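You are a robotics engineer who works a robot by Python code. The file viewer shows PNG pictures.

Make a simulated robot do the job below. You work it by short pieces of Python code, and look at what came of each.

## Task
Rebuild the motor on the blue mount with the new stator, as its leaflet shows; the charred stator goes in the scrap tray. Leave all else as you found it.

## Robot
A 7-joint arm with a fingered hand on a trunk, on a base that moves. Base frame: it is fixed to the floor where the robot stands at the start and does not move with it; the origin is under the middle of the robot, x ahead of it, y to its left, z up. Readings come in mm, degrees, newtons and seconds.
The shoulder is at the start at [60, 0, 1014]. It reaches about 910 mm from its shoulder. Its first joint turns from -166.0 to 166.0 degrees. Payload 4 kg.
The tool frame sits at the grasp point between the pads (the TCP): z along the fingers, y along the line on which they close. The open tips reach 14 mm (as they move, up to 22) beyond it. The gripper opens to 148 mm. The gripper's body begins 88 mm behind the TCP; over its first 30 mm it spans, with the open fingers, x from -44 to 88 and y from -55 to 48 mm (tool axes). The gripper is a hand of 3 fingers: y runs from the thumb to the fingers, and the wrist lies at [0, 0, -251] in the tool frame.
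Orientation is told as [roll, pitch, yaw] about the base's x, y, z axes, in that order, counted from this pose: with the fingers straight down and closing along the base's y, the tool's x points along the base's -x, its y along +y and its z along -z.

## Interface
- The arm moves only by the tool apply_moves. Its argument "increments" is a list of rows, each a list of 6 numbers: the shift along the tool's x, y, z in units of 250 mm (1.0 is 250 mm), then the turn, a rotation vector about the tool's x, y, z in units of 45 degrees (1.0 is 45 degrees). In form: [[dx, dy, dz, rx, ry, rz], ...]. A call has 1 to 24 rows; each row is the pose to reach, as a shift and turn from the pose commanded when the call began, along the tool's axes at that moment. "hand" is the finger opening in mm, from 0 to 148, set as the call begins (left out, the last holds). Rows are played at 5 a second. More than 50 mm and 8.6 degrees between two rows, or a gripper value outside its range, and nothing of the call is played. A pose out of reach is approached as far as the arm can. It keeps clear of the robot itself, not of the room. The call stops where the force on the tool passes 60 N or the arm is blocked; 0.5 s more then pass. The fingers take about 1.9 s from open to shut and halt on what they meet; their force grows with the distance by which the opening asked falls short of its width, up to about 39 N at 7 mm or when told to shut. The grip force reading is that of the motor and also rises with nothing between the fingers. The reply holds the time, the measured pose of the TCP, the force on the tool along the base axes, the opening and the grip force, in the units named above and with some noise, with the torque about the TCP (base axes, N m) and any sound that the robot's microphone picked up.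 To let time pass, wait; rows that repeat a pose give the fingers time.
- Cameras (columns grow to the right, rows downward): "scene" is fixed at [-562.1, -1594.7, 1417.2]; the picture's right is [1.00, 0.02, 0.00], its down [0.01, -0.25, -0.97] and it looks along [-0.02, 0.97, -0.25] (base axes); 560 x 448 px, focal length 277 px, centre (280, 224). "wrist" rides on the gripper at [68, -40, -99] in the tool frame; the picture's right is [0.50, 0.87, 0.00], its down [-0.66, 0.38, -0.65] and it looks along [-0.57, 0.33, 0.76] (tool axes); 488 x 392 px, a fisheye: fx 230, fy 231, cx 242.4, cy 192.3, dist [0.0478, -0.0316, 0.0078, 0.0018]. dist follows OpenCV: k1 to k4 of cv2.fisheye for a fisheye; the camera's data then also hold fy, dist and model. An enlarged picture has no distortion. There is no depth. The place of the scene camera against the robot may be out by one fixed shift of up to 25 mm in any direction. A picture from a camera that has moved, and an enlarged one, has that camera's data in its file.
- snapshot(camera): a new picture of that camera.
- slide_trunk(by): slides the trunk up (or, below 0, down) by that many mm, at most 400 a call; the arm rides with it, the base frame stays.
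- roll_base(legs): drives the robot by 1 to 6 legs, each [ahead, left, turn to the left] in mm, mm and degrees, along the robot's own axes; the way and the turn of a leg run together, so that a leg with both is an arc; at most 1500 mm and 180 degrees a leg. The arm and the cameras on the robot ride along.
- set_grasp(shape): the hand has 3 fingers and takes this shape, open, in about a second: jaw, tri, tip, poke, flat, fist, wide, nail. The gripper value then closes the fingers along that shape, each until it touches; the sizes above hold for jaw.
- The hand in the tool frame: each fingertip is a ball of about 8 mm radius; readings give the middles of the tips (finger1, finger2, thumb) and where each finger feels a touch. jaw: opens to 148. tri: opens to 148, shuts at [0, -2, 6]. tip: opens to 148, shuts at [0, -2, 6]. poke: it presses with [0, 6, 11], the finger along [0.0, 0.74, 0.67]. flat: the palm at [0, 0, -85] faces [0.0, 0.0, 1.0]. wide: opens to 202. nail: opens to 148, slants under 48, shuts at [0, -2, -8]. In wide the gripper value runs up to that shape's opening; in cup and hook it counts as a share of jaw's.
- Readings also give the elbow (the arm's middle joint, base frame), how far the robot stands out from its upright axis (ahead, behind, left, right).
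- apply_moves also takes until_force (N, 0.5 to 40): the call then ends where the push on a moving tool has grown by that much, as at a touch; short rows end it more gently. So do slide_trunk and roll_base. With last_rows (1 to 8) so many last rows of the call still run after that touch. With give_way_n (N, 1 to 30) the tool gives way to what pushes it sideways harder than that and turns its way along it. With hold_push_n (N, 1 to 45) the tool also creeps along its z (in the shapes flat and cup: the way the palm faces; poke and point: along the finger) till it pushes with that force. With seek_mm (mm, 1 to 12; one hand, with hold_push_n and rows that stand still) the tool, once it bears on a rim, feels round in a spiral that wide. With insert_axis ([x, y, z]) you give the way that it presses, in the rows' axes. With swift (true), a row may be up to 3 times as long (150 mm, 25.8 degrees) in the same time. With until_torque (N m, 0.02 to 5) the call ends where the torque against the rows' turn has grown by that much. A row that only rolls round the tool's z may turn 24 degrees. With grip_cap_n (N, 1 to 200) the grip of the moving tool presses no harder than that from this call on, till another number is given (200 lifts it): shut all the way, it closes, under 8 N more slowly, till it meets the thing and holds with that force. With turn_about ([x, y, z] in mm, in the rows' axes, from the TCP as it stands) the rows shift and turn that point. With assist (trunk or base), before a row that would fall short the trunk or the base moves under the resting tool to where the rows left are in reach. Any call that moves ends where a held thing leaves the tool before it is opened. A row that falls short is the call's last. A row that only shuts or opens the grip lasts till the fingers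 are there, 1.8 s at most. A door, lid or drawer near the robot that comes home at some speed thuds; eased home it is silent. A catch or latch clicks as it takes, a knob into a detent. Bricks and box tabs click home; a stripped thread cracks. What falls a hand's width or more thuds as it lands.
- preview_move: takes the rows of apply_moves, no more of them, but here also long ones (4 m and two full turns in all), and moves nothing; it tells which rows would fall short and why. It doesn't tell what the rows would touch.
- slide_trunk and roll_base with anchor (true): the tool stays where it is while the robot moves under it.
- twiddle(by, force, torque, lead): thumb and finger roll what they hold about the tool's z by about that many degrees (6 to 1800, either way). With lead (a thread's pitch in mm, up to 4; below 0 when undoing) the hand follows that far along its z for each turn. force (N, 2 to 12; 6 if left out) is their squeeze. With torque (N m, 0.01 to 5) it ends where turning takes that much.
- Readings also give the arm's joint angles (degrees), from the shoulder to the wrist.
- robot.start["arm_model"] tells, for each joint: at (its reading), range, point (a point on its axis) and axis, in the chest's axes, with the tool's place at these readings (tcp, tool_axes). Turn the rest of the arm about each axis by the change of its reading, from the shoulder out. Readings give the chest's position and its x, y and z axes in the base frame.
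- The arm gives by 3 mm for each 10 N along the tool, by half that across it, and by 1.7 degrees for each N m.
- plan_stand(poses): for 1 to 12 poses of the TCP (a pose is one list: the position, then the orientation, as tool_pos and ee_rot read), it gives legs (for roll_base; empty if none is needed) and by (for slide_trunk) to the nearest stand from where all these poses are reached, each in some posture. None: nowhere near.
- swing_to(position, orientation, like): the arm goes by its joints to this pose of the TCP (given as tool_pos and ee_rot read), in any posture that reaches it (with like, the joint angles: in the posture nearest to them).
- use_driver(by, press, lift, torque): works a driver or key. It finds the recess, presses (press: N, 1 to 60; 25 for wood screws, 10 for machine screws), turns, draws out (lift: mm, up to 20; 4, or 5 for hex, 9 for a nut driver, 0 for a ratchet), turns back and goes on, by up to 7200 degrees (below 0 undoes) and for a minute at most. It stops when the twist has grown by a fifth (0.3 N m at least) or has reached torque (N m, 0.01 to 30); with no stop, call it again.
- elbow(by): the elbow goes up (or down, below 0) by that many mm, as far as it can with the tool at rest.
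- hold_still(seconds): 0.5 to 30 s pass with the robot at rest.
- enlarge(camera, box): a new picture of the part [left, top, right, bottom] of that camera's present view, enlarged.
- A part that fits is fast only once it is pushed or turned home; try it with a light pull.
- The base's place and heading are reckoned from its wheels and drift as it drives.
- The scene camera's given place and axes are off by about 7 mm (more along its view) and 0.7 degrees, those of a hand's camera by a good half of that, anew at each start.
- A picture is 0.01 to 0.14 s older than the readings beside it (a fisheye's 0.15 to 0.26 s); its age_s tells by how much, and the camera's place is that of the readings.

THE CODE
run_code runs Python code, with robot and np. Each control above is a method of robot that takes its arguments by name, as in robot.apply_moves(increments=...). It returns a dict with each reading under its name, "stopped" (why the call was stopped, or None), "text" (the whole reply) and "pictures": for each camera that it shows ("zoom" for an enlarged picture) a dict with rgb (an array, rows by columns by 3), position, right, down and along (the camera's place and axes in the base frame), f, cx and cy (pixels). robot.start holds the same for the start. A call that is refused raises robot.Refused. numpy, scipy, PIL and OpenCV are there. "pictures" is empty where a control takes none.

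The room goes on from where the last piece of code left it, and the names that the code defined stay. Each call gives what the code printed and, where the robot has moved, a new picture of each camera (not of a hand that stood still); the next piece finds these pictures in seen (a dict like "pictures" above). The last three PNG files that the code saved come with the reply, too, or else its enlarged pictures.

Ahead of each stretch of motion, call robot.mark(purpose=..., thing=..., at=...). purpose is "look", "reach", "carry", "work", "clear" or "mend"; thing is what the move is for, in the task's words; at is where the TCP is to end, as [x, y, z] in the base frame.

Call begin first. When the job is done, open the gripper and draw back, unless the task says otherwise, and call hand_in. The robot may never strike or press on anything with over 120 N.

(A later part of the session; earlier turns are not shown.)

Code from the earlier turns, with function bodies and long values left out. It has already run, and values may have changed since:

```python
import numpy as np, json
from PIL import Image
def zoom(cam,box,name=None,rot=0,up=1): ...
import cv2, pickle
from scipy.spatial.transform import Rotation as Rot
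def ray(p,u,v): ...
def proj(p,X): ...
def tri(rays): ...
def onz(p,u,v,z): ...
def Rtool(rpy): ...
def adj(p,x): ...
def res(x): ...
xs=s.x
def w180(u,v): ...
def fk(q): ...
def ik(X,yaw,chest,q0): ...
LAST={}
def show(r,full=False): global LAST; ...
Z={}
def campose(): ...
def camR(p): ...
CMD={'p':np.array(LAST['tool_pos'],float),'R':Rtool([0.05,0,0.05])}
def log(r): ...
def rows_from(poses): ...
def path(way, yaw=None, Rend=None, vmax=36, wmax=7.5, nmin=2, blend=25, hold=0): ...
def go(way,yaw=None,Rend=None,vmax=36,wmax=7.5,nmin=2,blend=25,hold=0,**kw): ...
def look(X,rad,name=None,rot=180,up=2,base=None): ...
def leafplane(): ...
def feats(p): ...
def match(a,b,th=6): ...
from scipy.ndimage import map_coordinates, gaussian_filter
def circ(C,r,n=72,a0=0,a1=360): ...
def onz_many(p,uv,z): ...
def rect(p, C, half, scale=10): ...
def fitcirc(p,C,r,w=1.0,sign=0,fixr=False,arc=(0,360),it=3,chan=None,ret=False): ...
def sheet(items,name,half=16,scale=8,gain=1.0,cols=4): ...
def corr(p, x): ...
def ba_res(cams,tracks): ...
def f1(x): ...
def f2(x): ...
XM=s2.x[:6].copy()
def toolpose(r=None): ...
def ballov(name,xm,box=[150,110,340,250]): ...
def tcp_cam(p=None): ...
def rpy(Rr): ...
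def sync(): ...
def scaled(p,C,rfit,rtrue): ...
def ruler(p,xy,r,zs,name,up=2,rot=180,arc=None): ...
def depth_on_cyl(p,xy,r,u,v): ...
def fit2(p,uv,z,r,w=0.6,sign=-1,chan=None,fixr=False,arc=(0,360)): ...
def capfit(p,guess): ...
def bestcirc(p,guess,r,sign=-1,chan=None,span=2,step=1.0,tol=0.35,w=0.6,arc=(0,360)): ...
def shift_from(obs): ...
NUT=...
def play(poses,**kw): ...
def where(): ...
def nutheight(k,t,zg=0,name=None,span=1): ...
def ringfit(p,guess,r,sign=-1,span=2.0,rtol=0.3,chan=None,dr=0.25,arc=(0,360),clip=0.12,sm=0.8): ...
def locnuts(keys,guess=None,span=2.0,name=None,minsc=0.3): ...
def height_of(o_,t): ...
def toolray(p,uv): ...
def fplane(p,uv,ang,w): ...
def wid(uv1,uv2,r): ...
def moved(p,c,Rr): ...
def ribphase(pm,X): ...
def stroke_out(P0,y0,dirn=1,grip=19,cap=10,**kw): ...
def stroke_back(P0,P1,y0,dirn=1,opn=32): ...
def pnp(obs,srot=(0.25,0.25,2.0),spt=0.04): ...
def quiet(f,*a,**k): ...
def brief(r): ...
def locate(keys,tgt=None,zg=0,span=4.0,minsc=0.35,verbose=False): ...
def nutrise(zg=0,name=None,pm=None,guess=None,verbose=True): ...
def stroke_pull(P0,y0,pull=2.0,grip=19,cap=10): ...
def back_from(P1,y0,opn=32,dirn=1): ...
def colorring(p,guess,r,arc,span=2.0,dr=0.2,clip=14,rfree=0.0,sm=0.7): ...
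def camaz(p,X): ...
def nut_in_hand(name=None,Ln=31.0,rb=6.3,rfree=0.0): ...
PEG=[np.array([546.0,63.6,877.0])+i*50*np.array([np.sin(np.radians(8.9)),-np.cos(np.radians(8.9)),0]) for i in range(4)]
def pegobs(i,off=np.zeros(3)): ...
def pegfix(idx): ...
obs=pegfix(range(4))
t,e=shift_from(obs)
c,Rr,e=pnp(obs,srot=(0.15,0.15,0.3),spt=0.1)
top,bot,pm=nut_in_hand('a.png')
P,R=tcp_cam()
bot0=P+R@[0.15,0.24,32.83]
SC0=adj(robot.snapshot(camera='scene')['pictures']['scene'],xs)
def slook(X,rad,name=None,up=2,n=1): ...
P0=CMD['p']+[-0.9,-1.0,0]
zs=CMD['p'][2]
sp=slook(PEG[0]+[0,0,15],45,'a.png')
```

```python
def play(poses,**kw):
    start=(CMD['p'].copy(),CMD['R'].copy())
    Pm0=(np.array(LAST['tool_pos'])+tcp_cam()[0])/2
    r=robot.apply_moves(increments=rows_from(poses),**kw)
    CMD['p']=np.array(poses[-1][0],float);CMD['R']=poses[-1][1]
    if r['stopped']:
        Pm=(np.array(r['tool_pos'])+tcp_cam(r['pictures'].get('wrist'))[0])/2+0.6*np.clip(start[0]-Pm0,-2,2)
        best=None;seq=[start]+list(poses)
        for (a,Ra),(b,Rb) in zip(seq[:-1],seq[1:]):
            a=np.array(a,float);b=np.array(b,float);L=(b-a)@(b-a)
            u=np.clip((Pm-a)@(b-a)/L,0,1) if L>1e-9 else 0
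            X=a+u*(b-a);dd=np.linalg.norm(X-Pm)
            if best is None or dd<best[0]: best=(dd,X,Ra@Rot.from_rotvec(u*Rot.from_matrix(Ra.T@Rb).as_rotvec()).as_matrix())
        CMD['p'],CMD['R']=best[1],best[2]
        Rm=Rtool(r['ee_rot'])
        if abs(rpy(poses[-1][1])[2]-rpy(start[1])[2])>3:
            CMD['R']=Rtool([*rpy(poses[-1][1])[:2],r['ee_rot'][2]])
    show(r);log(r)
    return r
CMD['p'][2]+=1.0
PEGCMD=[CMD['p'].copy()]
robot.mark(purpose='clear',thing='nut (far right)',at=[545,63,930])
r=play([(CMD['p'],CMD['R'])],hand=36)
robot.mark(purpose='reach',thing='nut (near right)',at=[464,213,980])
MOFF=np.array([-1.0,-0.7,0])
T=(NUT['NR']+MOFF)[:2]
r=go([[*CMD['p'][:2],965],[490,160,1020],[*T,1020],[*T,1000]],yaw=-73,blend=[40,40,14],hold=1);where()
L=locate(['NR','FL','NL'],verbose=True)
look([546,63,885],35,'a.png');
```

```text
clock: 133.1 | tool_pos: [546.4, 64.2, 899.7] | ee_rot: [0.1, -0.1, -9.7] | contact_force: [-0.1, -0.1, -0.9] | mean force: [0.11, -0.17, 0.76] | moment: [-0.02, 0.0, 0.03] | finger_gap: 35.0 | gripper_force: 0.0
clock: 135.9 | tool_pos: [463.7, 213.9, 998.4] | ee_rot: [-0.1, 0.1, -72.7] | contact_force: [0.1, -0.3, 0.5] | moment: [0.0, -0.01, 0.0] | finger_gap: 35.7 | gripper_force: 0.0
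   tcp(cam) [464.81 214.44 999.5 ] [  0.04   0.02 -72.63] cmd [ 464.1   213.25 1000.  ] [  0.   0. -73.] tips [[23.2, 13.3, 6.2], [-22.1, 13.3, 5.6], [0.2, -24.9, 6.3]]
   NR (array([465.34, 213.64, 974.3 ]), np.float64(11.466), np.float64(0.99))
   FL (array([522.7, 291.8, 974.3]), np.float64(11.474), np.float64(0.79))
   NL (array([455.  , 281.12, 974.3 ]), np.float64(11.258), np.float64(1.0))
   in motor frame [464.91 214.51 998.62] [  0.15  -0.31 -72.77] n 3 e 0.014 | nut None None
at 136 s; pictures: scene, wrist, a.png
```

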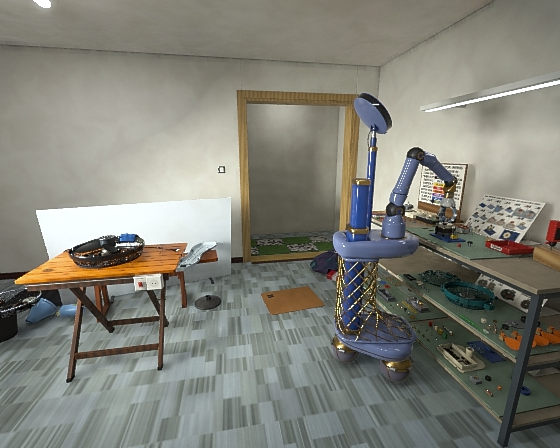

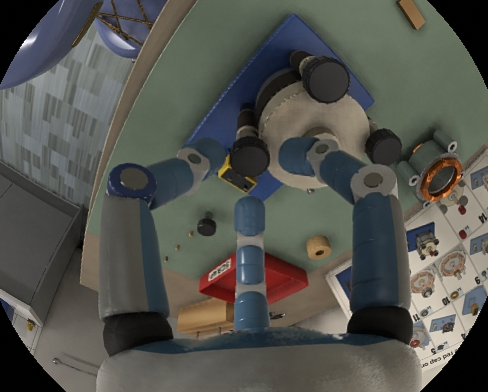

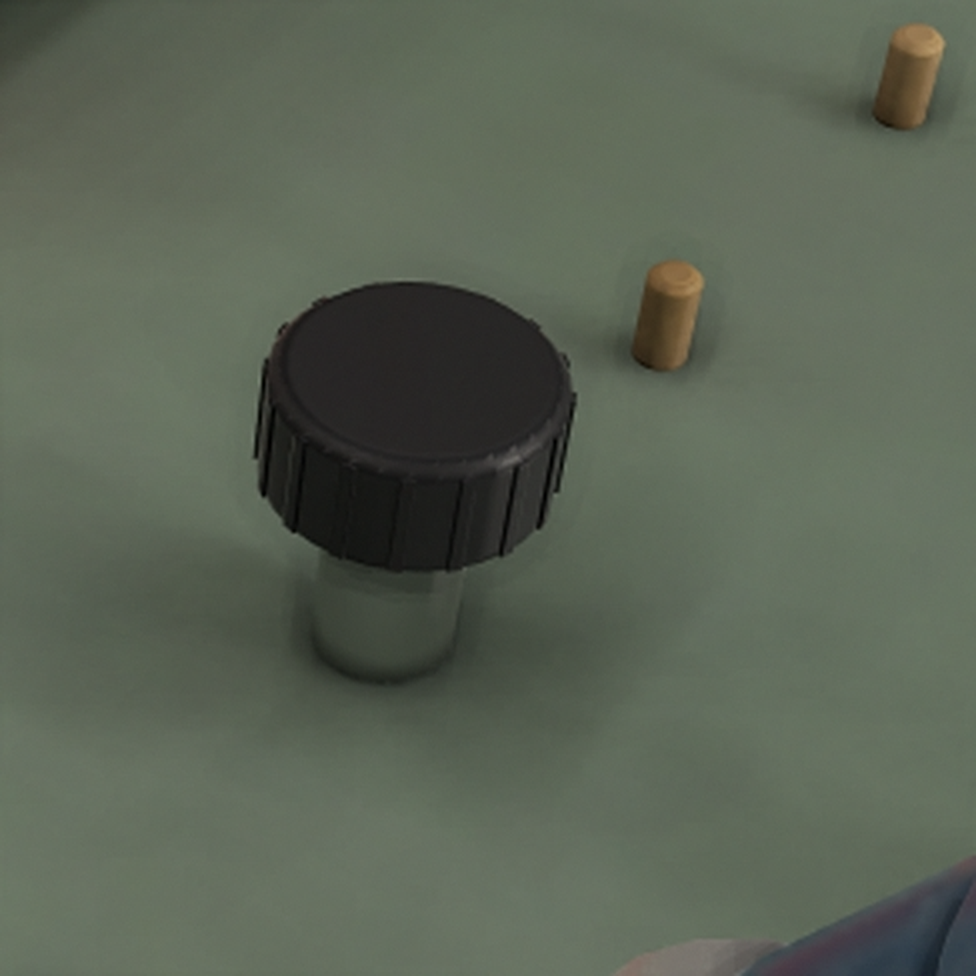

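```python
dl=np.r_[NUT['NR'][:2],979.8]-L['P']
r=go(CMD['p']+dl,vmax=9,hand=32);where()
h0=nutrise(0)[0]
robot.mark(purpose='work',thing='nut (near right)',at=list(map(float,CMD['p'])))
P0=CMD['p'].copy();y0=-73
r=play([(P0,Rtool([0,0,y0+y])) for y in (0,4,9,14)],hand=19,grip_cap_n=12);where()
look(NUT['NR'],30,'a.png');
```

```text
clock: 137.1 | tool_pos: [464.9, 213.7, 980.0] | ee_rot: [-0.1, 0.1, -72.6] | contact_force: [-0.6, 0.1, -0.5] | moment: [-0.01, 0.0, 0.01] | finger_gap: 32.3 | gripper_force: 0.0
   tcp(cam) [465.22 215.1  980.02] [  0.03   0.08 -72.66] cmd [464.29 212.69 981.18] [  0.   0. -73.] tips [[20.0, 11.7, 6.1], [-21.1, 12.2, 5.7], [-0.1, -22.6, 6.2]]
   top-to-lug 37.65 nut-tcp [-0.66 -0.56 -6.38] r 11.271 0.98
clock: 138.9 | tool_pos: [463.3, 213.9, 979.3] | ee_rot: [-0.1, 0.1, -59.0] | contact_force: [-1.7, -0.8, -0.8] | moment: [-0.02, 0.02, -0.03] | finger_gap: 25.2 | gripper_force: 11.1 | touch: [[11.4, 6.4, 5.1], [-10.9, 6.3, 5.0], [1.3, -12.6, 6.3]]
   tcp(cam) [463.61 214.14 979.11] [ -0.05   0.14 -58.93] cmd [464.29 212.69 981.18] [  0.   0. -59.] tips [[15.4, 9.9, 4.6], [-16.4, 9.1, 5.2], [-0.6, -18.6, 5.0]]
at 139 s; pictures: scene, wrist, a.png
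```

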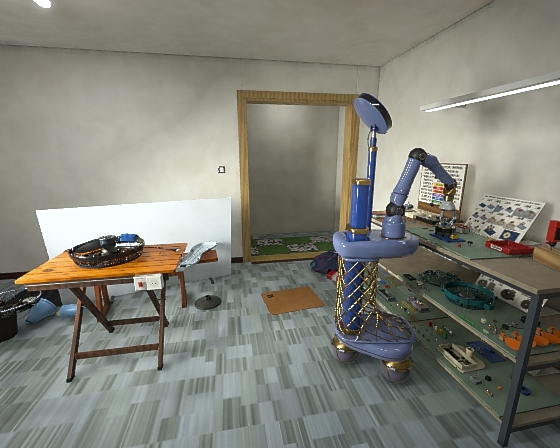

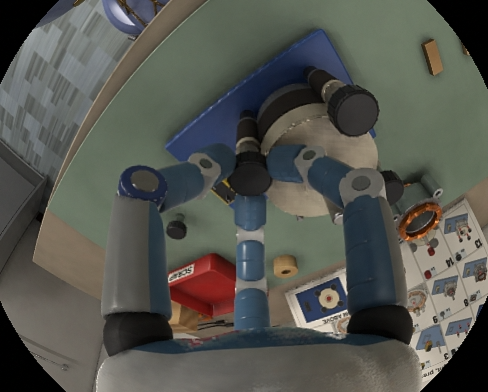

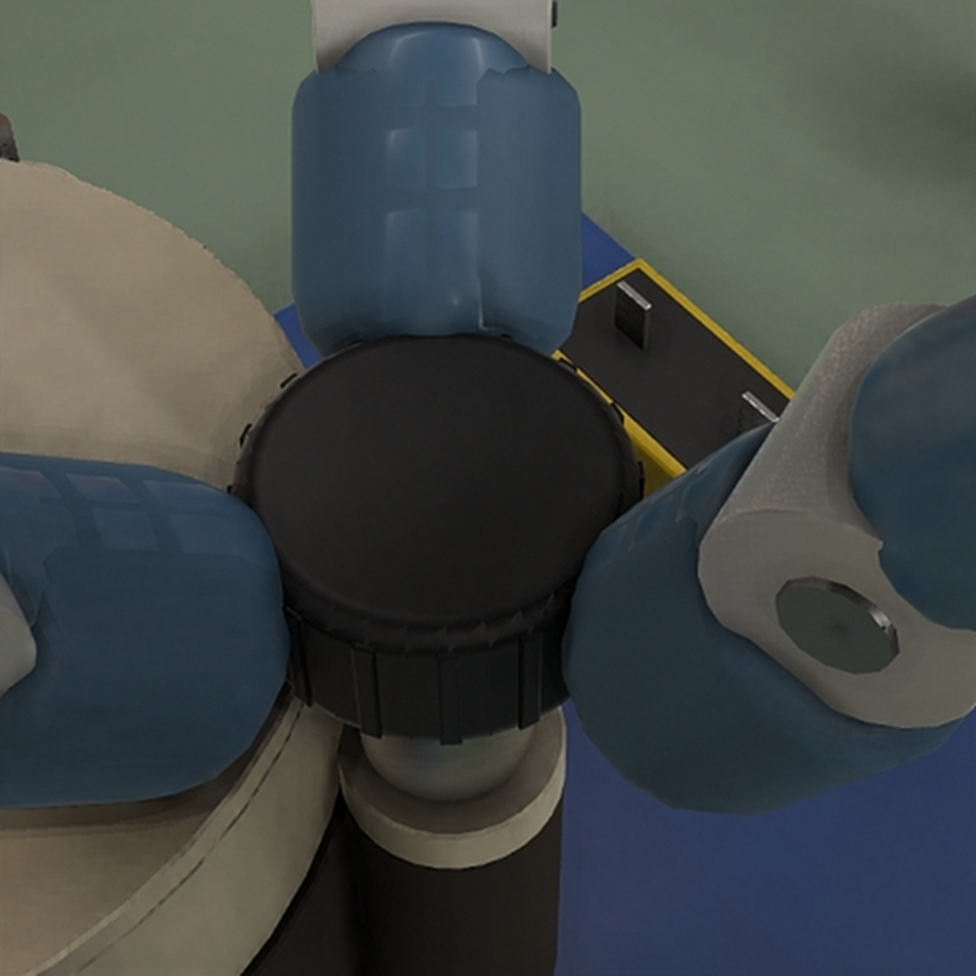

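```python
def undo(y0,done=0,first_pull=19,nmax=24):
    P0=CMD['p'].copy();Fs=[]
    for n in range(done+1,nmax+1):
        if n>=first_pull: r=quiet(stroke_pull,P0,y0,2.5)
        else: r=quiet(stroke_out,P0,y0)
        a=brief(r);F=np.array(r['contact_force']);Fs.append(F)
        if r['stopped'] or np.linalg.norm(F[:2])>8 or not 21<r['finger_gap']<27.5:
            print(n,a,'CHECK');return False
        if n>=first_pull and F[2]>-1.8:
            print(n,a,'free');return True
        P0=P0+np.r_[np.clip(0.08*F[:2],-0.3,0.3),0.21 if n>4 else 0.05]
        r=quiet(back_from,P0,y0)
        if n%3==0 or n>=first_pull-1:
            h,dd,sc=nutrise(0.21*n,verbose=False);print(n,a,'| h %.2f'%h,dd,sc,brief(r))
        if r['stopped'] or np.linalg.norm(r['contact_force'])>4:
            print(n,'back',brief(r),'CHECK');return False
    return False
r=play([(P0,Rtool([0,0,y0+y])) for y in (34,58,76)])
r=back_from(P0,y0)
ok=undo(y0,done=1);where()
look(NUT['NR']-[0,0,12],32,'a.png');
```

```text
clock: 139.9 | tool_pos: [463.3, 214.0, 979.3] | ee_rot: [0.2, 0.0, 3.3] | contact_force: [-2.8, -0.6, 1.1] | moment: [-0.02, 0.02, 0.0] | finger_gap: 25.2 | gripper_force: 11.8 | touch: [[11.8, 6.5, 5.0], [-10.4, 5.6, 3.4], [1.0, -12.1, 6.1]]
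clock: 142.0 | tool_pos: [465.6, 212.9, 979.9] | ee_rot: [0.0, 0.2, -73.0] | contact_force: [0.2, -0.7, 0.2] | moment: [0.01, 0.01, 0.02] | finger_gap: 31.5 | gripper_force: 0.2
3 F[-3.1, 0.7, -0.3] M-0.01 gap 25.4 g 10.4 z 979.1   | h 38.15 [-0.67 -0.74 -4.78] 0.97 F[-0.8, 0.1, -0.1] M0.02 gap 30.4 g 0.0 z 979.4  
4 F[-0.8, 2.8, 0.1] M-0.05 gap 20.6 g 8.7 z 979.3   CHECK
   tcp(cam) [463.65 212.86 980.24] [0.15 0.23 3.5 ] cmd [463.91 212.65 981.28] [0. 0. 3.] tips [[15.0, 8.9, 6.2], [-13.7, 9.1, 5.4], [-0.1, -16.4, 4.0]]
at 152 s; pictures: scene, wrist, a.png
```

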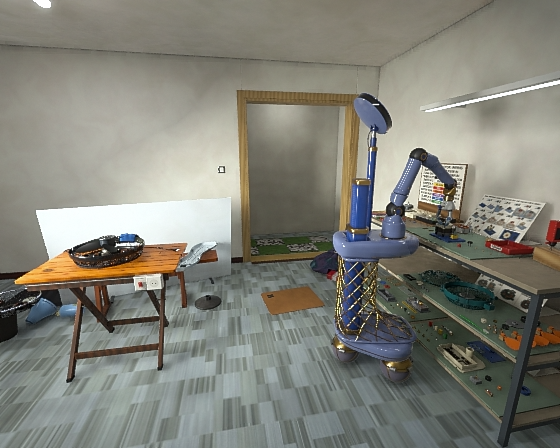

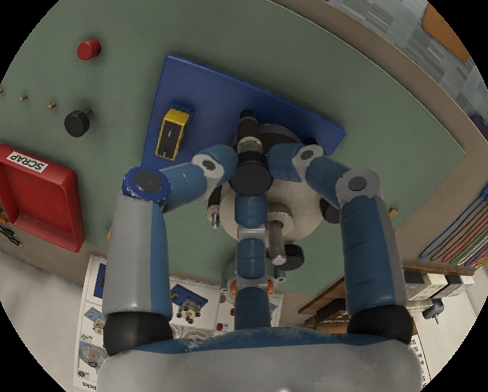

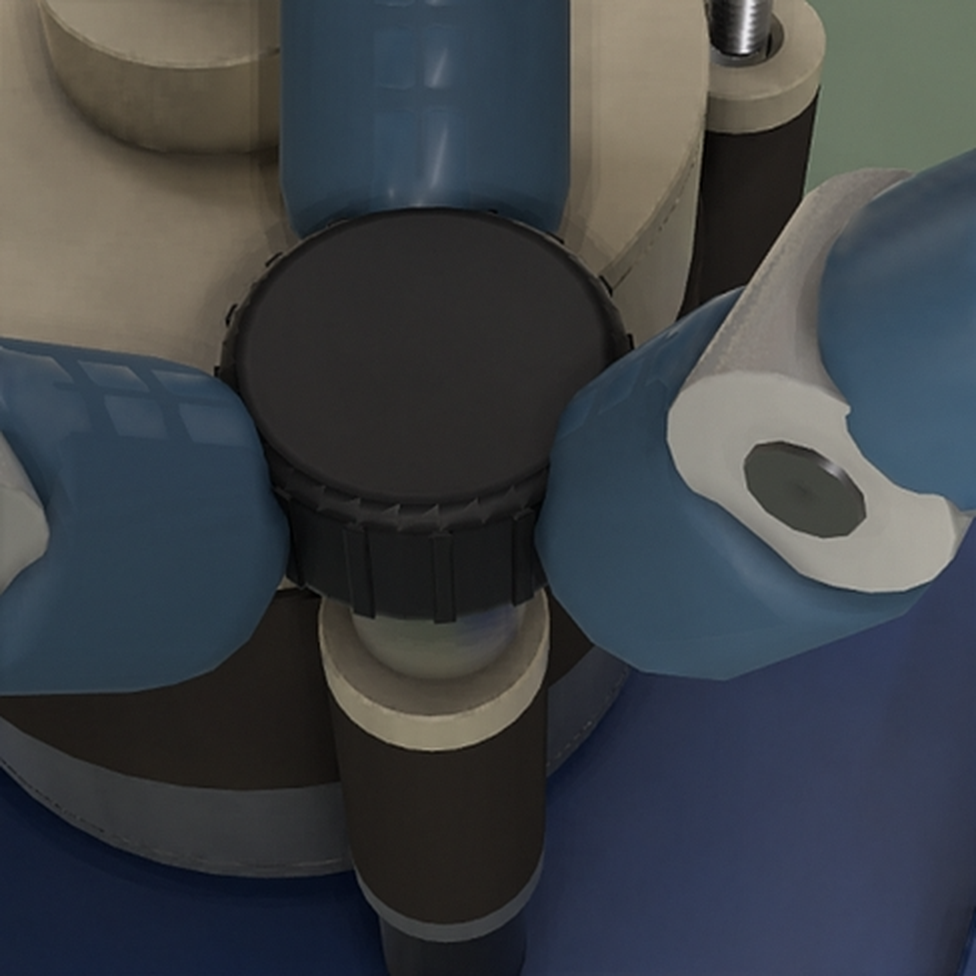

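```python
def undo(y0,done=0,first_pull=19,nmax=24):
    P0=CMD['p'].copy()
    for n in range(done+1,nmax+1):
        if n>=first_pull: r=quiet(stroke_pull,P0,y0,2.5)
        else: r=quiet(stroke_out,P0,y0)
        a=brief(r);F=np.array(r['contact_force']);tc=r.get('touch') or [None]
        if r['stopped'] or np.linalg.norm(F[:2])>8 or not 19.3<r['finger_gap']<28 or r['gripper_force']<3:
            print(n,a,tc,'CHECK');return False
        if n>=first_pull and F[2]>-1.8:
            print(n,a,'free');return True
        P0=P0+np.r_[np.clip(0.08*F[:2],-0.3,0.3),0.21 if n>4 else 0.05]
        r=quiet(back_from,P0,y0)
        if n%3==0 or n>=first_pull-1:
            h,dd,sc=nutrise(0.21*n,verbose=False);print(n,a,'| h %.2f'%h,dd,sc,brief(r))
        if r['stopped'] or np.linalg.norm(r['contact_force'])>4:
            print(n,'back',brief(r),'CHECK');return False
    return False
r=quiet(back_from,CMD['p'].copy(),y0)
ok=undo(y0,done=4);where()
look(NUT['NR']-[0,0,12],32,'a.png');
```

```text
6 F[-1.9, 0.2, -0.3] M0.01 gap 24.2 g 9.8 z 978.9   | h 38.15 [-0.22 -0.21 -3.12] 0.97 F[-0.8, 0.4, 0.8] M0.0 gap 32.6 g 0.0 z 978.5  
9 F[-0.3, -0.6, -0.7] M-0.02 gap 25.2 g 6.9 z 978.6   | h 38.75 [ 0.07 -1.4  -3.32] 0.97 F[-0.1, 0.1, 0.9] M-0.04 gap 31.3 g 0.1 z 978.5  
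12 F[-0.8, -1.2, 0.3] M0.0 gap 25.1 g 7.0 z 981.1   | h 39.55 [ 0.31 -0.51 -4.75] 0.98 F[0.9, -1.4, -0.4] M-0.01 gap 32.1 g 0.0 z 981.4  
15 F[-0.1, 0.0, -0.6] M-0.01 gap 25.7 g 9.7 z 980.2   | h 39.85 [ 0.38 -0.57 -3.39] 0.97 F[0.6, 0.1, -0.4] M0.02 gap 31.8 g 0.0 z 982.2  
18 F[2.6, -0.3, 0.0] M-0.06 gap 25.1 g 10.7 z 981.2   | h 40.70 [ 0.81 -1.23 -4.6 ] 0.97 F[0.1, 0.2, 0.4] M0.0 gap 30.9 g 0.0 z 981.7  
19 F[-0.7, -0.8, -5.8] M-0.04 gap 23.4 g 10.1 z 983.3   | h 40.95 [ 0.37  0.46 -4.84] 0.98 F[-0.1, 0.0, 0.2] M-0.02 gap 32.2 g 0.0 z 983.4  
20 F[-1.0, 0.7, 0.2] M0.0 gap 25.0 g 7.0 z 985.1   free
   tcp(cam) [462.7  212.53 985.59] [0.32 0.03 3.2 ] cmd [462.87 212.5  986.93] [0. 0. 3.] tips [[15.6, 9.1, 4.5], [-16.0, 8.8, 4.5], [0.8, -18.9, 4.9]]
at 222 s; pictures: scene, wrist, a.png
```

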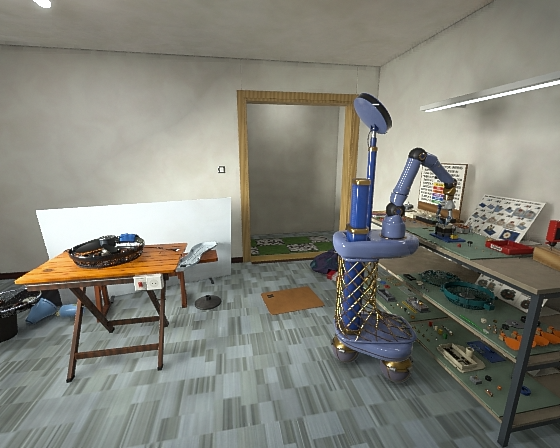

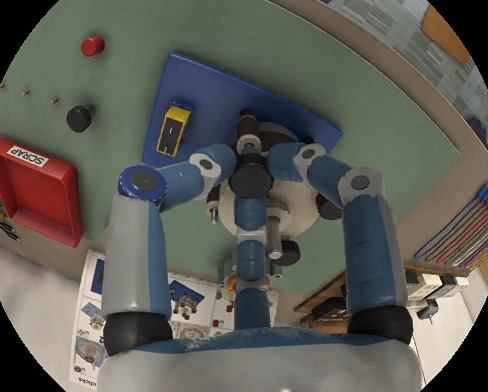

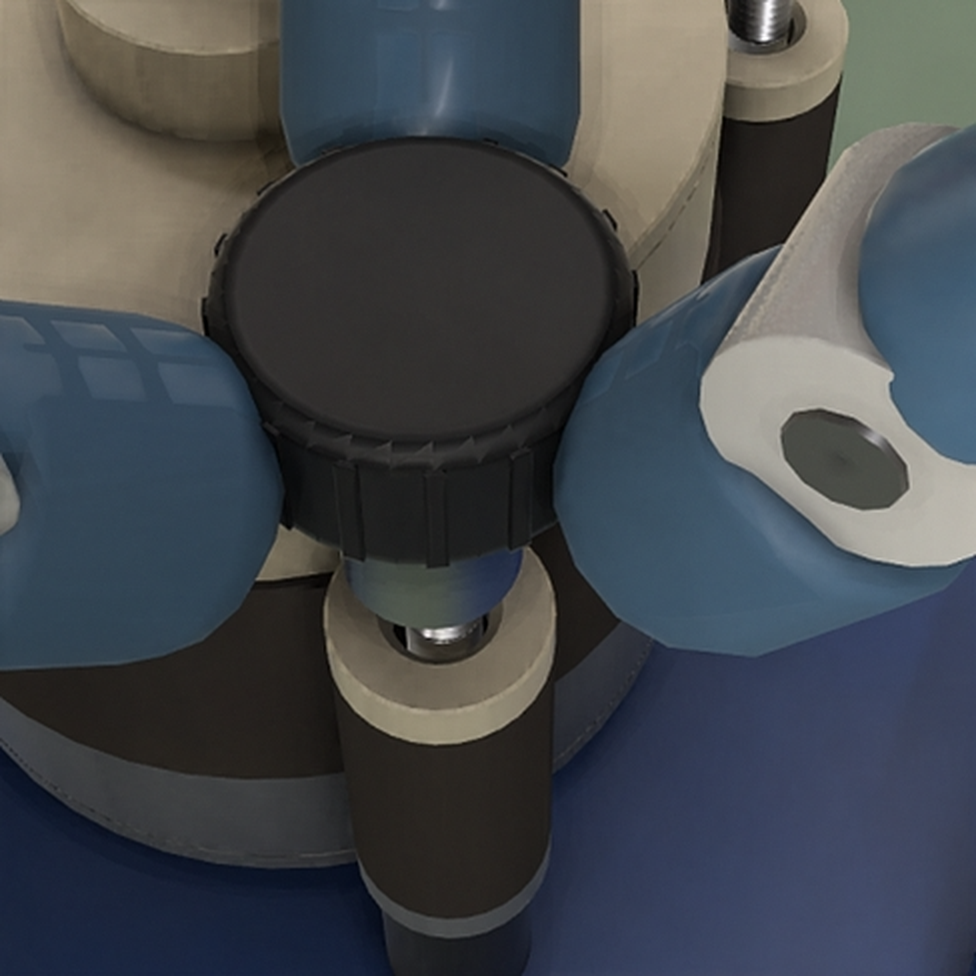

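```python
STEP=50*np.array([np.sin(np.radians(8.0)),-np.cos(np.radians(8.0)),0])
PEG=[np.array([546.6,63.4,876.0])+i*STEP for i in range(4)]
def to_peg(i,via,name):
    T=(PEGCMD[0]+i*STEP)[:2];P0=CMD['p'].copy()
    robot.mark(purpose='carry',thing=name,at=[float(T[0]),float(T[1]),901])
    r=play([(P0+[0,0,z],CMD['R']) for z in (3,9,16)],until_force=5)
    if r['stopped']: return
    r=go(via+[[*T,975],[*T,926]],yaw=-12,blend=[40]*len(via)+[30],hold=1);where()
    obs=pegfix(range(i,4))
    top,bot,pm=nut_in_hand('b.png')
    if len(obs)>1:
        t,e=shift_from(obs);print('   t',t,e)
    else: t=np.zeros(3)
    o=obs[0][0]['position'];d=obs[0][1]-o
    for z in (PEG[i][2]-5+t[2],871): print('   peg at z',z,'bottom-peg',bot-(o+d*(z-o[2])/d[2])-[0,0,5])
    sp=slook(PEG[i]+[0,0,12],30,'a.png',n=3);print('   px/mm',np.linalg.norm(proj(sp,PEG[i]+[.83,-.55,0])-proj(sp,PEG[i]))*2,(proj(sp,PEG[i]+[0,0,1])-proj(sp,PEG[i]))*2)
to_peg(1,[[465,200,1018],[510,100,1005]],'nut (near right)')
```

```text
clock: 223.1 | tool_pos: [463.9, 213.3, 1000.6] | ee_rot: [0.2, 0.2, 3.0] | contact_force: [-0.5, 0.4, 0.0] | moment: [0.0, 0.0, -0.01] | finger_gap: 23.8 | gripper_force: 6.9 | touch: [[11.2, 6.7, 6.1], [-10.8, 6.1, 4.5], [-1.5, -12.7, 4.5]]
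clock: 225.8 | tool_pos: [554.4, 13.1, 921.8] | ee_rot: [-0.1, 0.3, -11.8] | contact_force: [-0.9, 0.1, -0.4] | moment: [-0.04, -0.02, -0.02] | finger_gap: 23.5 | gripper_force: 7.4 | touch: [[10.7, 6.9, 6.2], [-12.3, 7.0, 5.5], [-0.8, -13.4, 4.9]]
   tcp(cam) [552.9   13.7  922.86] [  0.     0.29 -11.82] cmd [552.06  13.09 926.  ] [  0.   0. -12.] tips [[16.4, 9.8, 5.6], [-16.0, 8.8, 4.5], [0.8, -18.9, 4.9]]
   peg 1 [553.19  13.91 871.  ] 1.05
   peg 2 [561.4  -35.28 871.  ] 1.21
   peg 3 [568.95 -84.61 871.  ] 1.18
   nut top in tool [-0.46  0.39  3.45] 0.98 bottom in tool [-0.85  0.36 34.45] 6.3 0.63
   t [ 0.92  0.32 -0.51] [0.95, 0.2, 0.75]
   peg at z 870.4925433724816 bottom-peg [ 0.2  -0.09 12.92]
   peg at z 871 bottom-peg [ 0.45  0.01 12.41]
   px/mm 6.623682889439109 [ 0.88 -5.14]
at 226 s; pictures: scene, wrist, b.png, a.png
```

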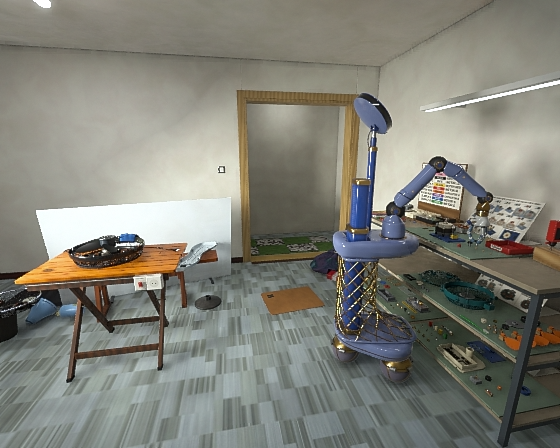

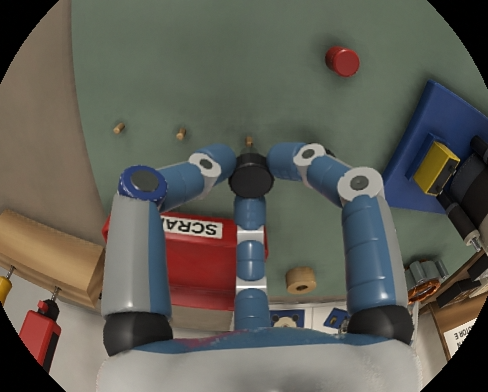

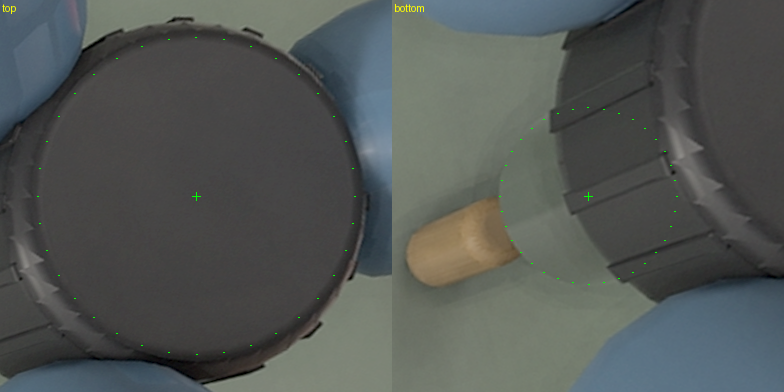

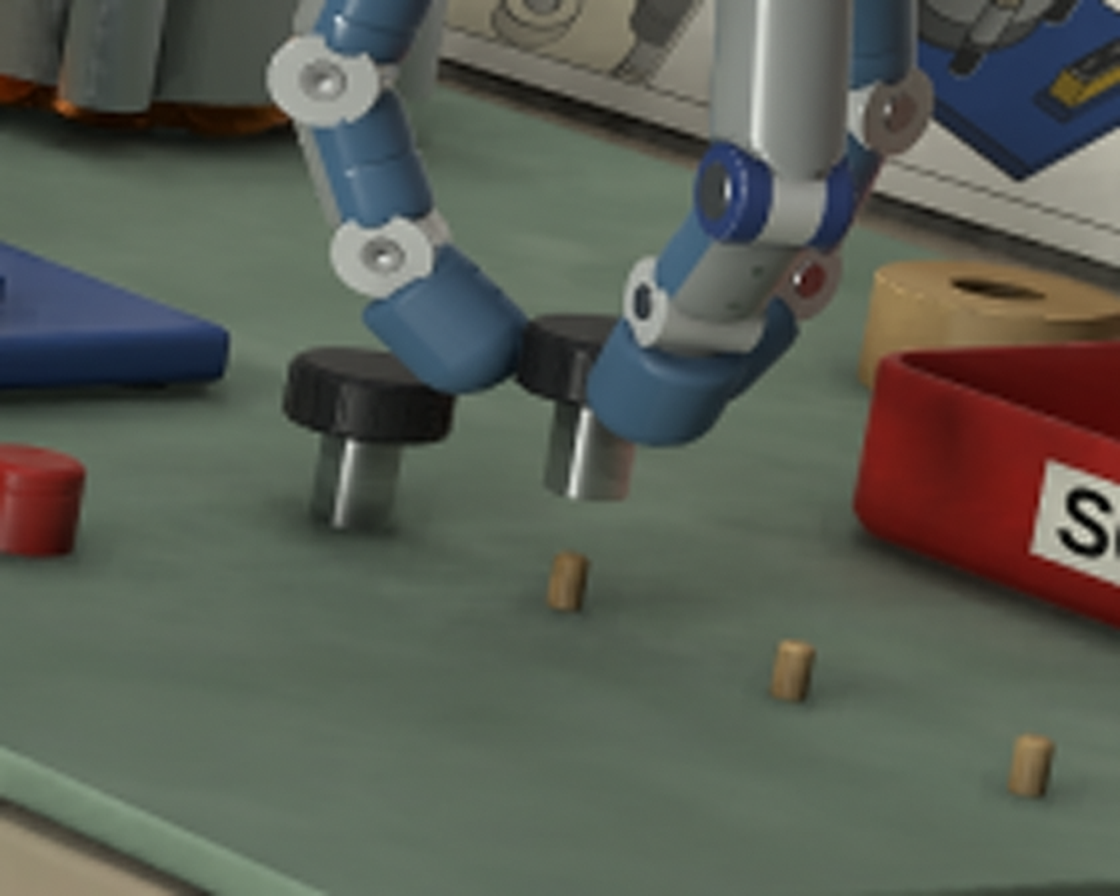

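```python
def resync(w=0.7,axes=(0,1,2)):
    Pm=(np.array(LAST['tool_pos'])+tcp_cam()[0])/2
    for a in axes: CMD['p'][a]+=w*(Pm[a]-CMD['p'][a])
def down_on_peg(corr_xy,gap):
    P0=CMD['p']+[*corr_xy,0];zs=(LAST['tool_pos'][2]+tcp_cam()[0][2])/2
    steps=[z for z in (4,9,14) if z<gap-2]+list(gap+np.array([-1.5,1,3.5,6,8.5,10.5,12.5,14.5]))
    r=play([(P0-[0,0,z],CMD['R']) for z in steps],until_force=3);where()
    dz=zs-(LAST['tool_pos'][2]+tcp_cam()[0][2])/2;print('went down',dz,'expected',gap+10)
    return dz>gap+6.5 and r['stopped'] is not None
def to_nut(k,yaw,via,name,keys):
    robot.mark(purpose='clear',thing='nut on its peg',at=[float(CMD['p'][0]),float(CMD['p'][1]),930])
    r=play([(CMD['p'],CMD['R'])],hand=36)
    T=(NUT[k]+MOFF)[:2]
    robot.mark(purpose='reach',thing=name,at=[float(T[0]),float(T[1]),980])
    r=go([[*CMD['p'][:2],975]]+via+[[*T,1028],[*T,1000]],yaw=yaw,blend=[45]+[40]*len(via)+[14],hold=1);where()
resync(0.8,(2,))
if down_on_peg([-0.1,0.2],13):
    PEGCMD.append(CMD['p'].copy())
    to_nut('NL',-43,[[470,170,1030]],'nut (near left)',None)
    L=locate(['NL','FL'],verbose=True)
    sp=slook(PEG[1]+[0,0,12],40,'a.png')
```

```text
clock: 228.4 | tool_pos: [553.0, 14.7, 900.8] | ee_rot: [-0.1, 0.3, -11.8] | contact_force: [0.1, 0.1, 1.3] | moment: [-0.04, 0.0, -0.01] | finger_gap: 24.9 | gripper_force: 8.3 | touch: [[11.0, 7.2, 5.0], [-11.8, 6.9, 5.0], [-1.0, -12.7, 5.3]] | stopped in row 10: the force on the tool changed by as much as was asked; the commanded pose now lies on the row's line, as far along as the tool got
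   tcp(cam) [553.26  12.91 899.66] [ -0.06   0.26 -11.88] cmd [551.96  13.29 900.67] [  0.   0. -12.] tips [[16.1, 9.1, 5.4], [-16.8, 10.1, 4.5], [0.1, -18.0, 5.4]]
went down 22.104105022070257 expected 23
clock: 229.8 | tool_pos: [553.0, 14.7, 900.5] | ee_rot: [-0.1, 0.3, -11.8] | contact_force: [0.4, -0.2, -0.3] | mean force: [0.31, 0.34, 0.72] | moment: [0.0, -0.03, -0.02] | finger_gap: 37.1 | gripper_force: 0.1
clock: 233.1 | tool_pos: [454.7, 281.5, 999.4] | ee_rot: [0.2, 0.2, -42.8] | contact_force: [1.2, 1.0, -0.3] | moment: [-0.02, 0.0, 0.02] | finger_gap: 34.8 | gripper_force: 0.1
   tcp(cam) [455.27 281.61 999.87] [  0.22   0.08 -42.84] cmd [ 453.85  280.5  1000.  ] [  0.   0. -43.] tips [[21.8, 13.2, 5.6], [-21.7, 13.2, 6.2], [0.2, -26.3, 6.2]]
   NL (array([454.82, 281.12, 974.3 ]), np.float64(11.445), np.float64(1.0))
   FL (array([522.46, 291.55, 974.3 ]), np.float64(11.426), np.float64(0.76))
   in motor frame [455.85 281.6  999.01] [  0.22   0.07 -43.02] n 2 e 0.0 | nut None None
at 233 s; pictures: scene, wrist, a.png
```

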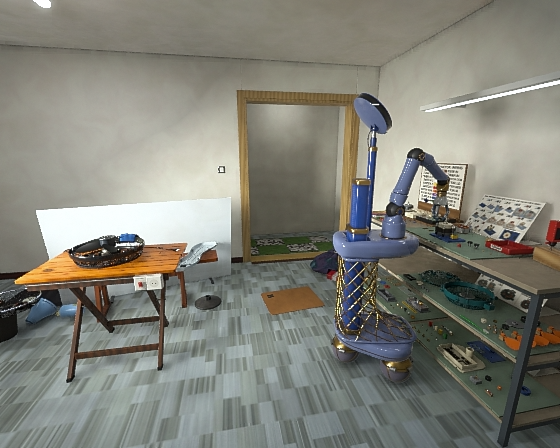

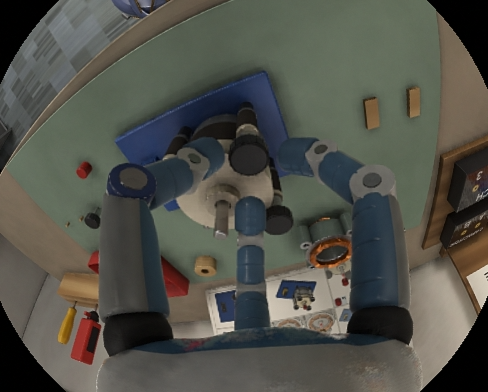

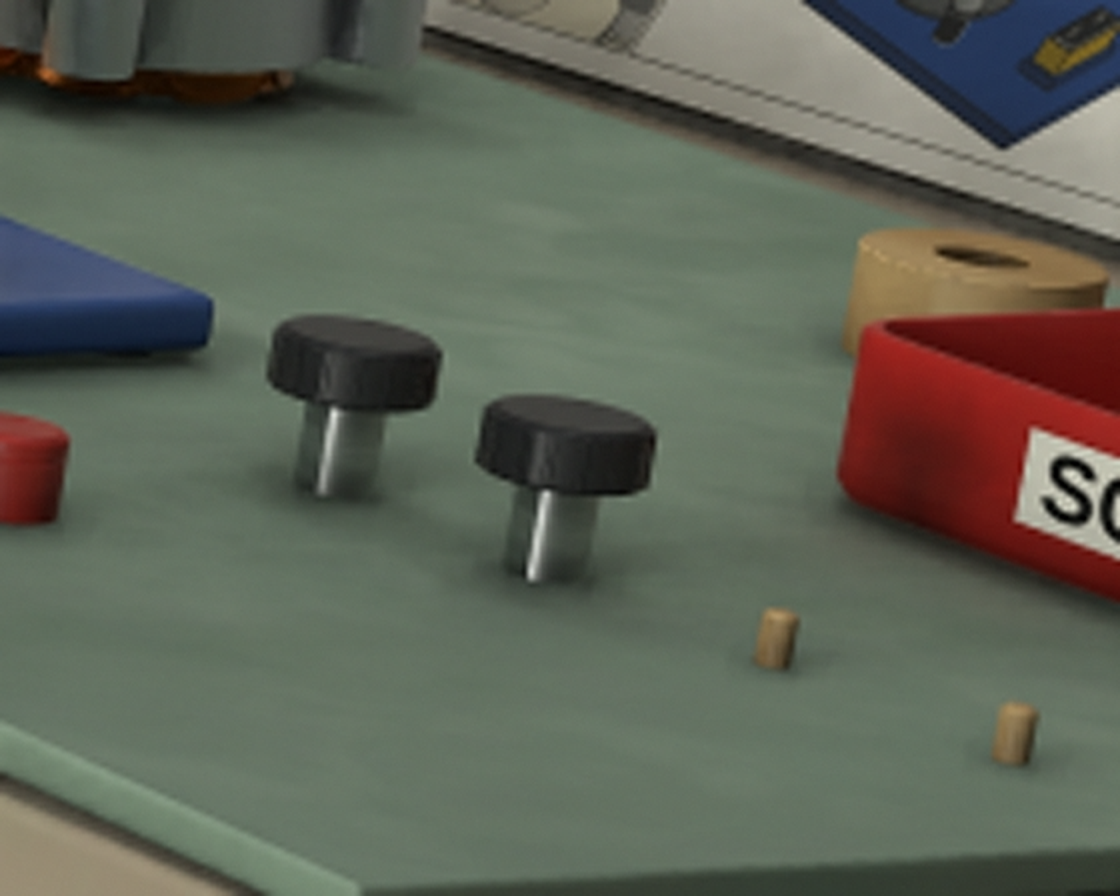

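```python
Z['P_strips']=moved(corr(look([475,445,870],60,'b.png'),XM),L['c'],L['Rr'])
Z['P_stator']=moved(corr(look([683,362,895],65),XM),L['c'],L['Rr'])
Z['P_ring']=moved(corr(look([714,135,880],30),XM),L['c'],L['Rr'])
dl=np.r_[NUT['NL'][:2],980.0]-L['P']+[-0.3,0,0]
r=go(CMD['p']+dl,vmax=9,hand=32);where()
h0=nutrise(0)[0]
robot.mark(purpose='work',thing='nut (near left)',at=list(map(float,CMD['p'])))
y0=-43
if np.linalg.norm(r['contact_force'])<3:
    ok=undo(y0,first_pull=20);where()
look(NUT['NL']-[0,0,12],32,'a.png');
```

```text
clock: 234.1 | tool_pos: [453.6, 280.2, 979.5] | ee_rot: [0.2, 0.2, -42.8] | contact_force: [-0.7, 0.1, -0.7] | moment: [-0.01, -0.02, -0.02] | finger_gap: 32.1 | gripper_force: 0.1
   tcp(cam) [452.05 281.3  981.86] [  0.1    0.09 -42.67] cmd [452.55 280.1  980.99] [  0.   0. -43.] tips [[21.2, 11.8, 5.4], [-21.3, 11.8, 6.4], [0.1, -23.9, 6.6]]
   top-to-lug 37.65 nut-tcp [ 0.94 -0.54 -8.33] r 11.262 0.99
3 F[-0.1, -0.6, -0.2] M-0.04 gap 25.2 g 8.3 z 979.3   | h 38.00 [ 0.98  0.06 -5.99] 0.99 F[0.3, -0.7, 0.0] M0.03 gap 34.0 g 0.0 z 981.2  
6 F[0.5, 0.1, -0.6] M-0.03 gap 25.9 g 7.2 z 980.4   | h 38.70 [ 1.11 -0.64 -6.14] 0.99 F[-0.2, -0.5, 0.4] M0.01 gap 31.1 g 0.1 z 980.9  
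9 F[-1.3, 0.3, -0.6] M0.0 gap 24.2 g 9.9 z 981.4   | h 39.25 [ 0.87 -0.45 -5.48] 0.99 F[-0.6, -0.3, 0.8] M0.01 gap 32.3 g 0.0 z 982.1  
12 F[-1.2, -0.8, -0.3] M-0.05 gap 24.7 g 7.4 z 982.6   | h 39.20 [ 0.85  0.02 -4.92] 0.99 F[-0.3, -0.3, -0.4] M-0.01 gap 31.9 g 0.0 z 983.5  
15 F[0.3, -0.6, -2.5] M-0.01 gap 25.5 g 10.1 z 981.3   | h 40.70 [ 0.73  0.16 -6.14] 0.99 F[0.0, -0.2, -0.7] M0.02 gap 32.8 g 0.2 z 982.2  
18 F[-0.3, 0.6, 0.3] M-0.04 gap 26.1 g 9.3 z 983.3   | h 41.35 [ 0.71 -0.49 -6.43] 0.99 F[-0.1, -0.6, -0.1] M0.02 gap 32.8 g 0.1 z 984.7  
19 F[-0.9, -0.9, -0.7] M-0.04 gap 24.2 g 7.2 z 983.2   | h 41.60 [ 1.02 -0.31 -6.02] 0.99 F[-0.3, 1.3, -1.0] M-0.03 gap 33.6 g 0.1 z 983.6  
20 F[0.4, -0.6, 0.2] M-0.02 gap 24.1 g 6.8 z 986.2   free
   tcp(cam) [452.42 279.47 986.58] [ 0.2   0.13 33.16] cmd [452.66 279.44 986.84] [ 0.  0. 33.] tips [[15.4, 8.6, 4.7], [-16.2, 8.3, 5.4], [0.0, -17.7, 4.2]]
at 314 s; pictures: scene, wrist, b.png, a.png
```

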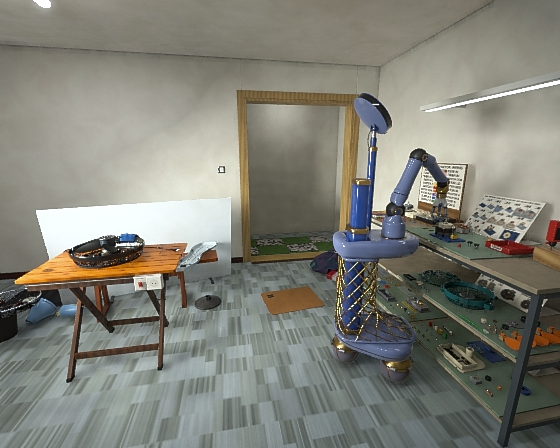

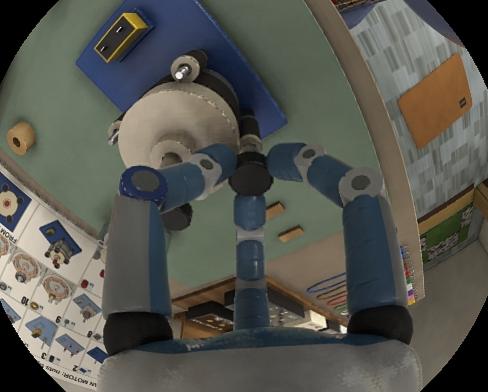

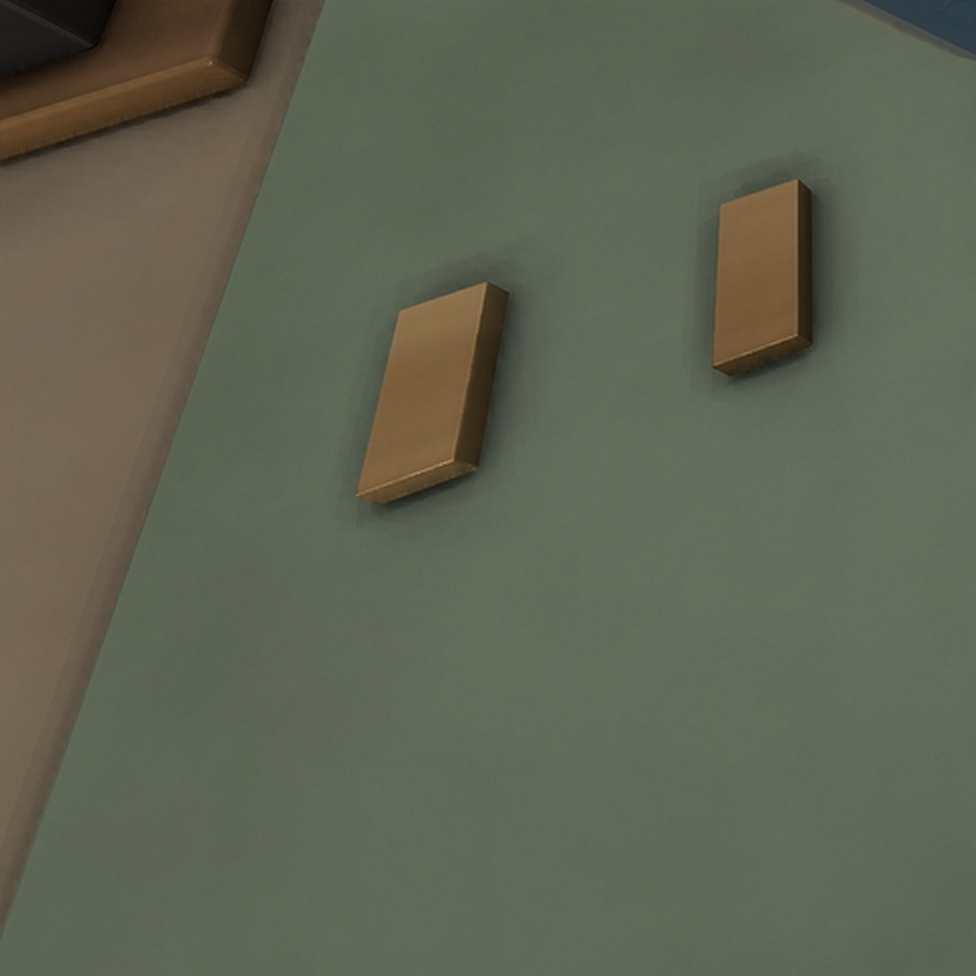

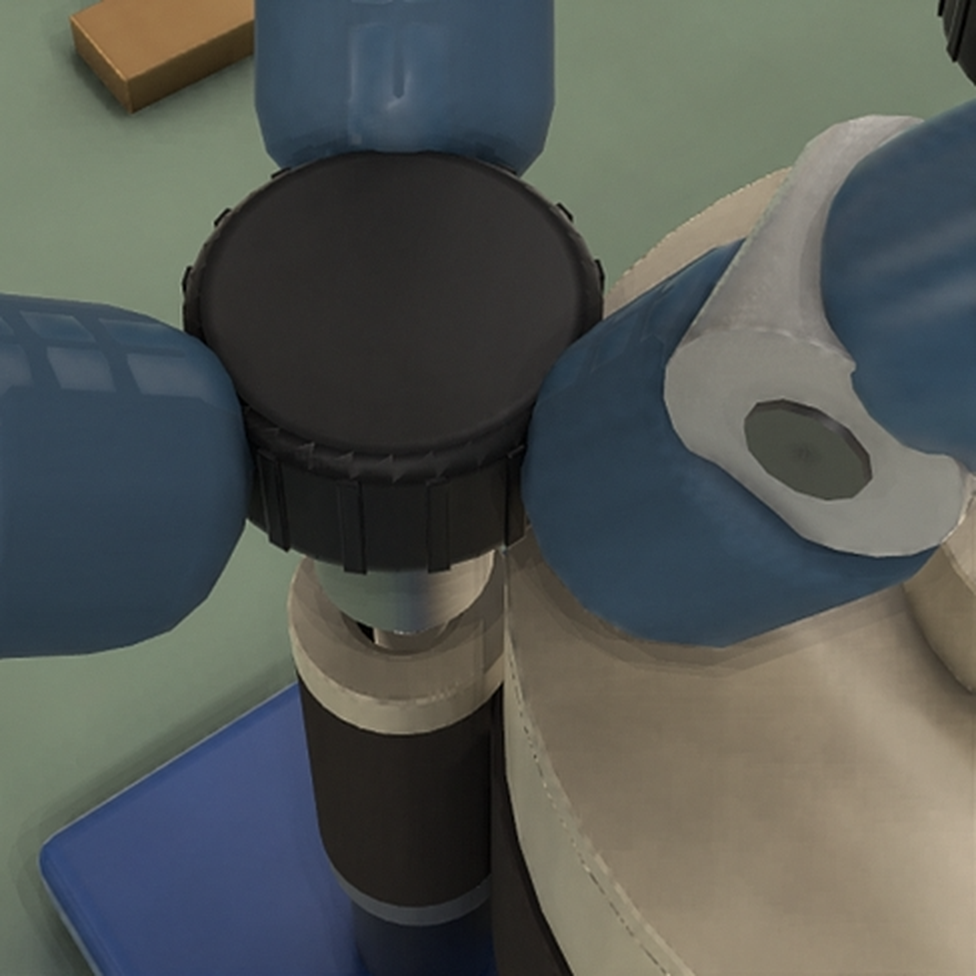

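```python
def to_peg(i,via,name,bl=None):
    T=(PEGCMD[0]+i*STEP)[:2];P0=CMD['p'].copy()
    robot.mark(purpose='carry',thing=name,at=[float(T[0]),float(T[1]),901])
    r=play([(P0+[0,0,z],CMD['R']) for z in (3,9,16)],until_force=5)
    if r['stopped']: return
    r=go(via+[[*T,975],[*T,928]],yaw=-12,blend=(bl or [40]*len(via))+[30],hold=1);where()
    obs=pegfix(range(i,4))
    top,bot,pm=nut_in_hand('b.png')
    if len(obs)>1:
        t,e=shift_from(obs);print('   t',t,e)
    else: t=np.zeros(3)
    o=obs[0][0]['position'];d=obs[0][1]-o
    for z in (PEG[i][2]-5+t[2],871): print('   peg at z',z,'bottom-peg',bot-(o+d*(z-o[2])/d[2])-[0,0,5])
    sp=slook(PEG[i]+[0,0,12],30,'a.png',n=3);print('   px/mm',np.linalg.norm(proj(sp,PEG[i]+[.83,-.55,0])-proj(sp,PEG[i]))*2,(proj(sp,PEG[i]+[0,0,1])-proj(sp,PEG[i]))*2)
to_peg(2,[[*CMD['p'][:2],1036],[470,170,1034],[530,30,1005]],'nut (near left)',[18,40,40])
```

```text
clock: 315.4 | tool_pos: [453.5, 280.2, 1001.6] | ee_rot: [0.2, 0.2, 33.2] | contact_force: [-0.3, 0.7, -0.1] | moment: [0.0, -0.01, 0.02] | finger_gap: 24.1 | gripper_force: 6.8 | touch: [[11.2, 7.4, 5.5], [-11.1, 6.3, 5.1], [0.6, -13.1, 5.5]]
clock: 318.6 | tool_pos: [561.0, -36.4, 925.6] | ee_rot: [0.3, -0.2, -12.0] | contact_force: [0.4, 0.2, -0.4] | moment: [0.01, -0.02, -0.01] | finger_gap: 23.1 | gripper_force: 9.7 | touch: [[11.1, 7.0, 5.1], [-12.3, 6.6, 4.9], [0.2, -11.9, 5.2]]
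   tcp(cam) [560.46 -36.78 925.79] [  0.22  -0.03 -11.93] cmd [559.02 -36.43 928.  ] [  0.   0. -12.] tips [[15.4, 8.6, 4.7], [-16.2, 8.3, 5.4], [0.0, -17.7, 4.2]]
   peg 2 [561.27 -36.17 871.  ] 1.14
   peg 3 [569.29 -85.39 871.  ] 1.2
   nut top in tool [-0.96  0.61  5.49] 0.65 bottom in tool [-0.67  1.17 36.49] 6.3 0.67
   t [ 1.49 -0.35 -0.41] [0.49, 0.49]
   peg at z 870.5901430736926 bottom-peg [-0.07  0.45 13.72]
   peg at z 871 bottom-peg [ 0.14  0.53 13.31]
   px/mm 6.90624534477933 [ 0.94 -5.29]
at 319 s; pictures: scene, wrist, b.png, a.png
```

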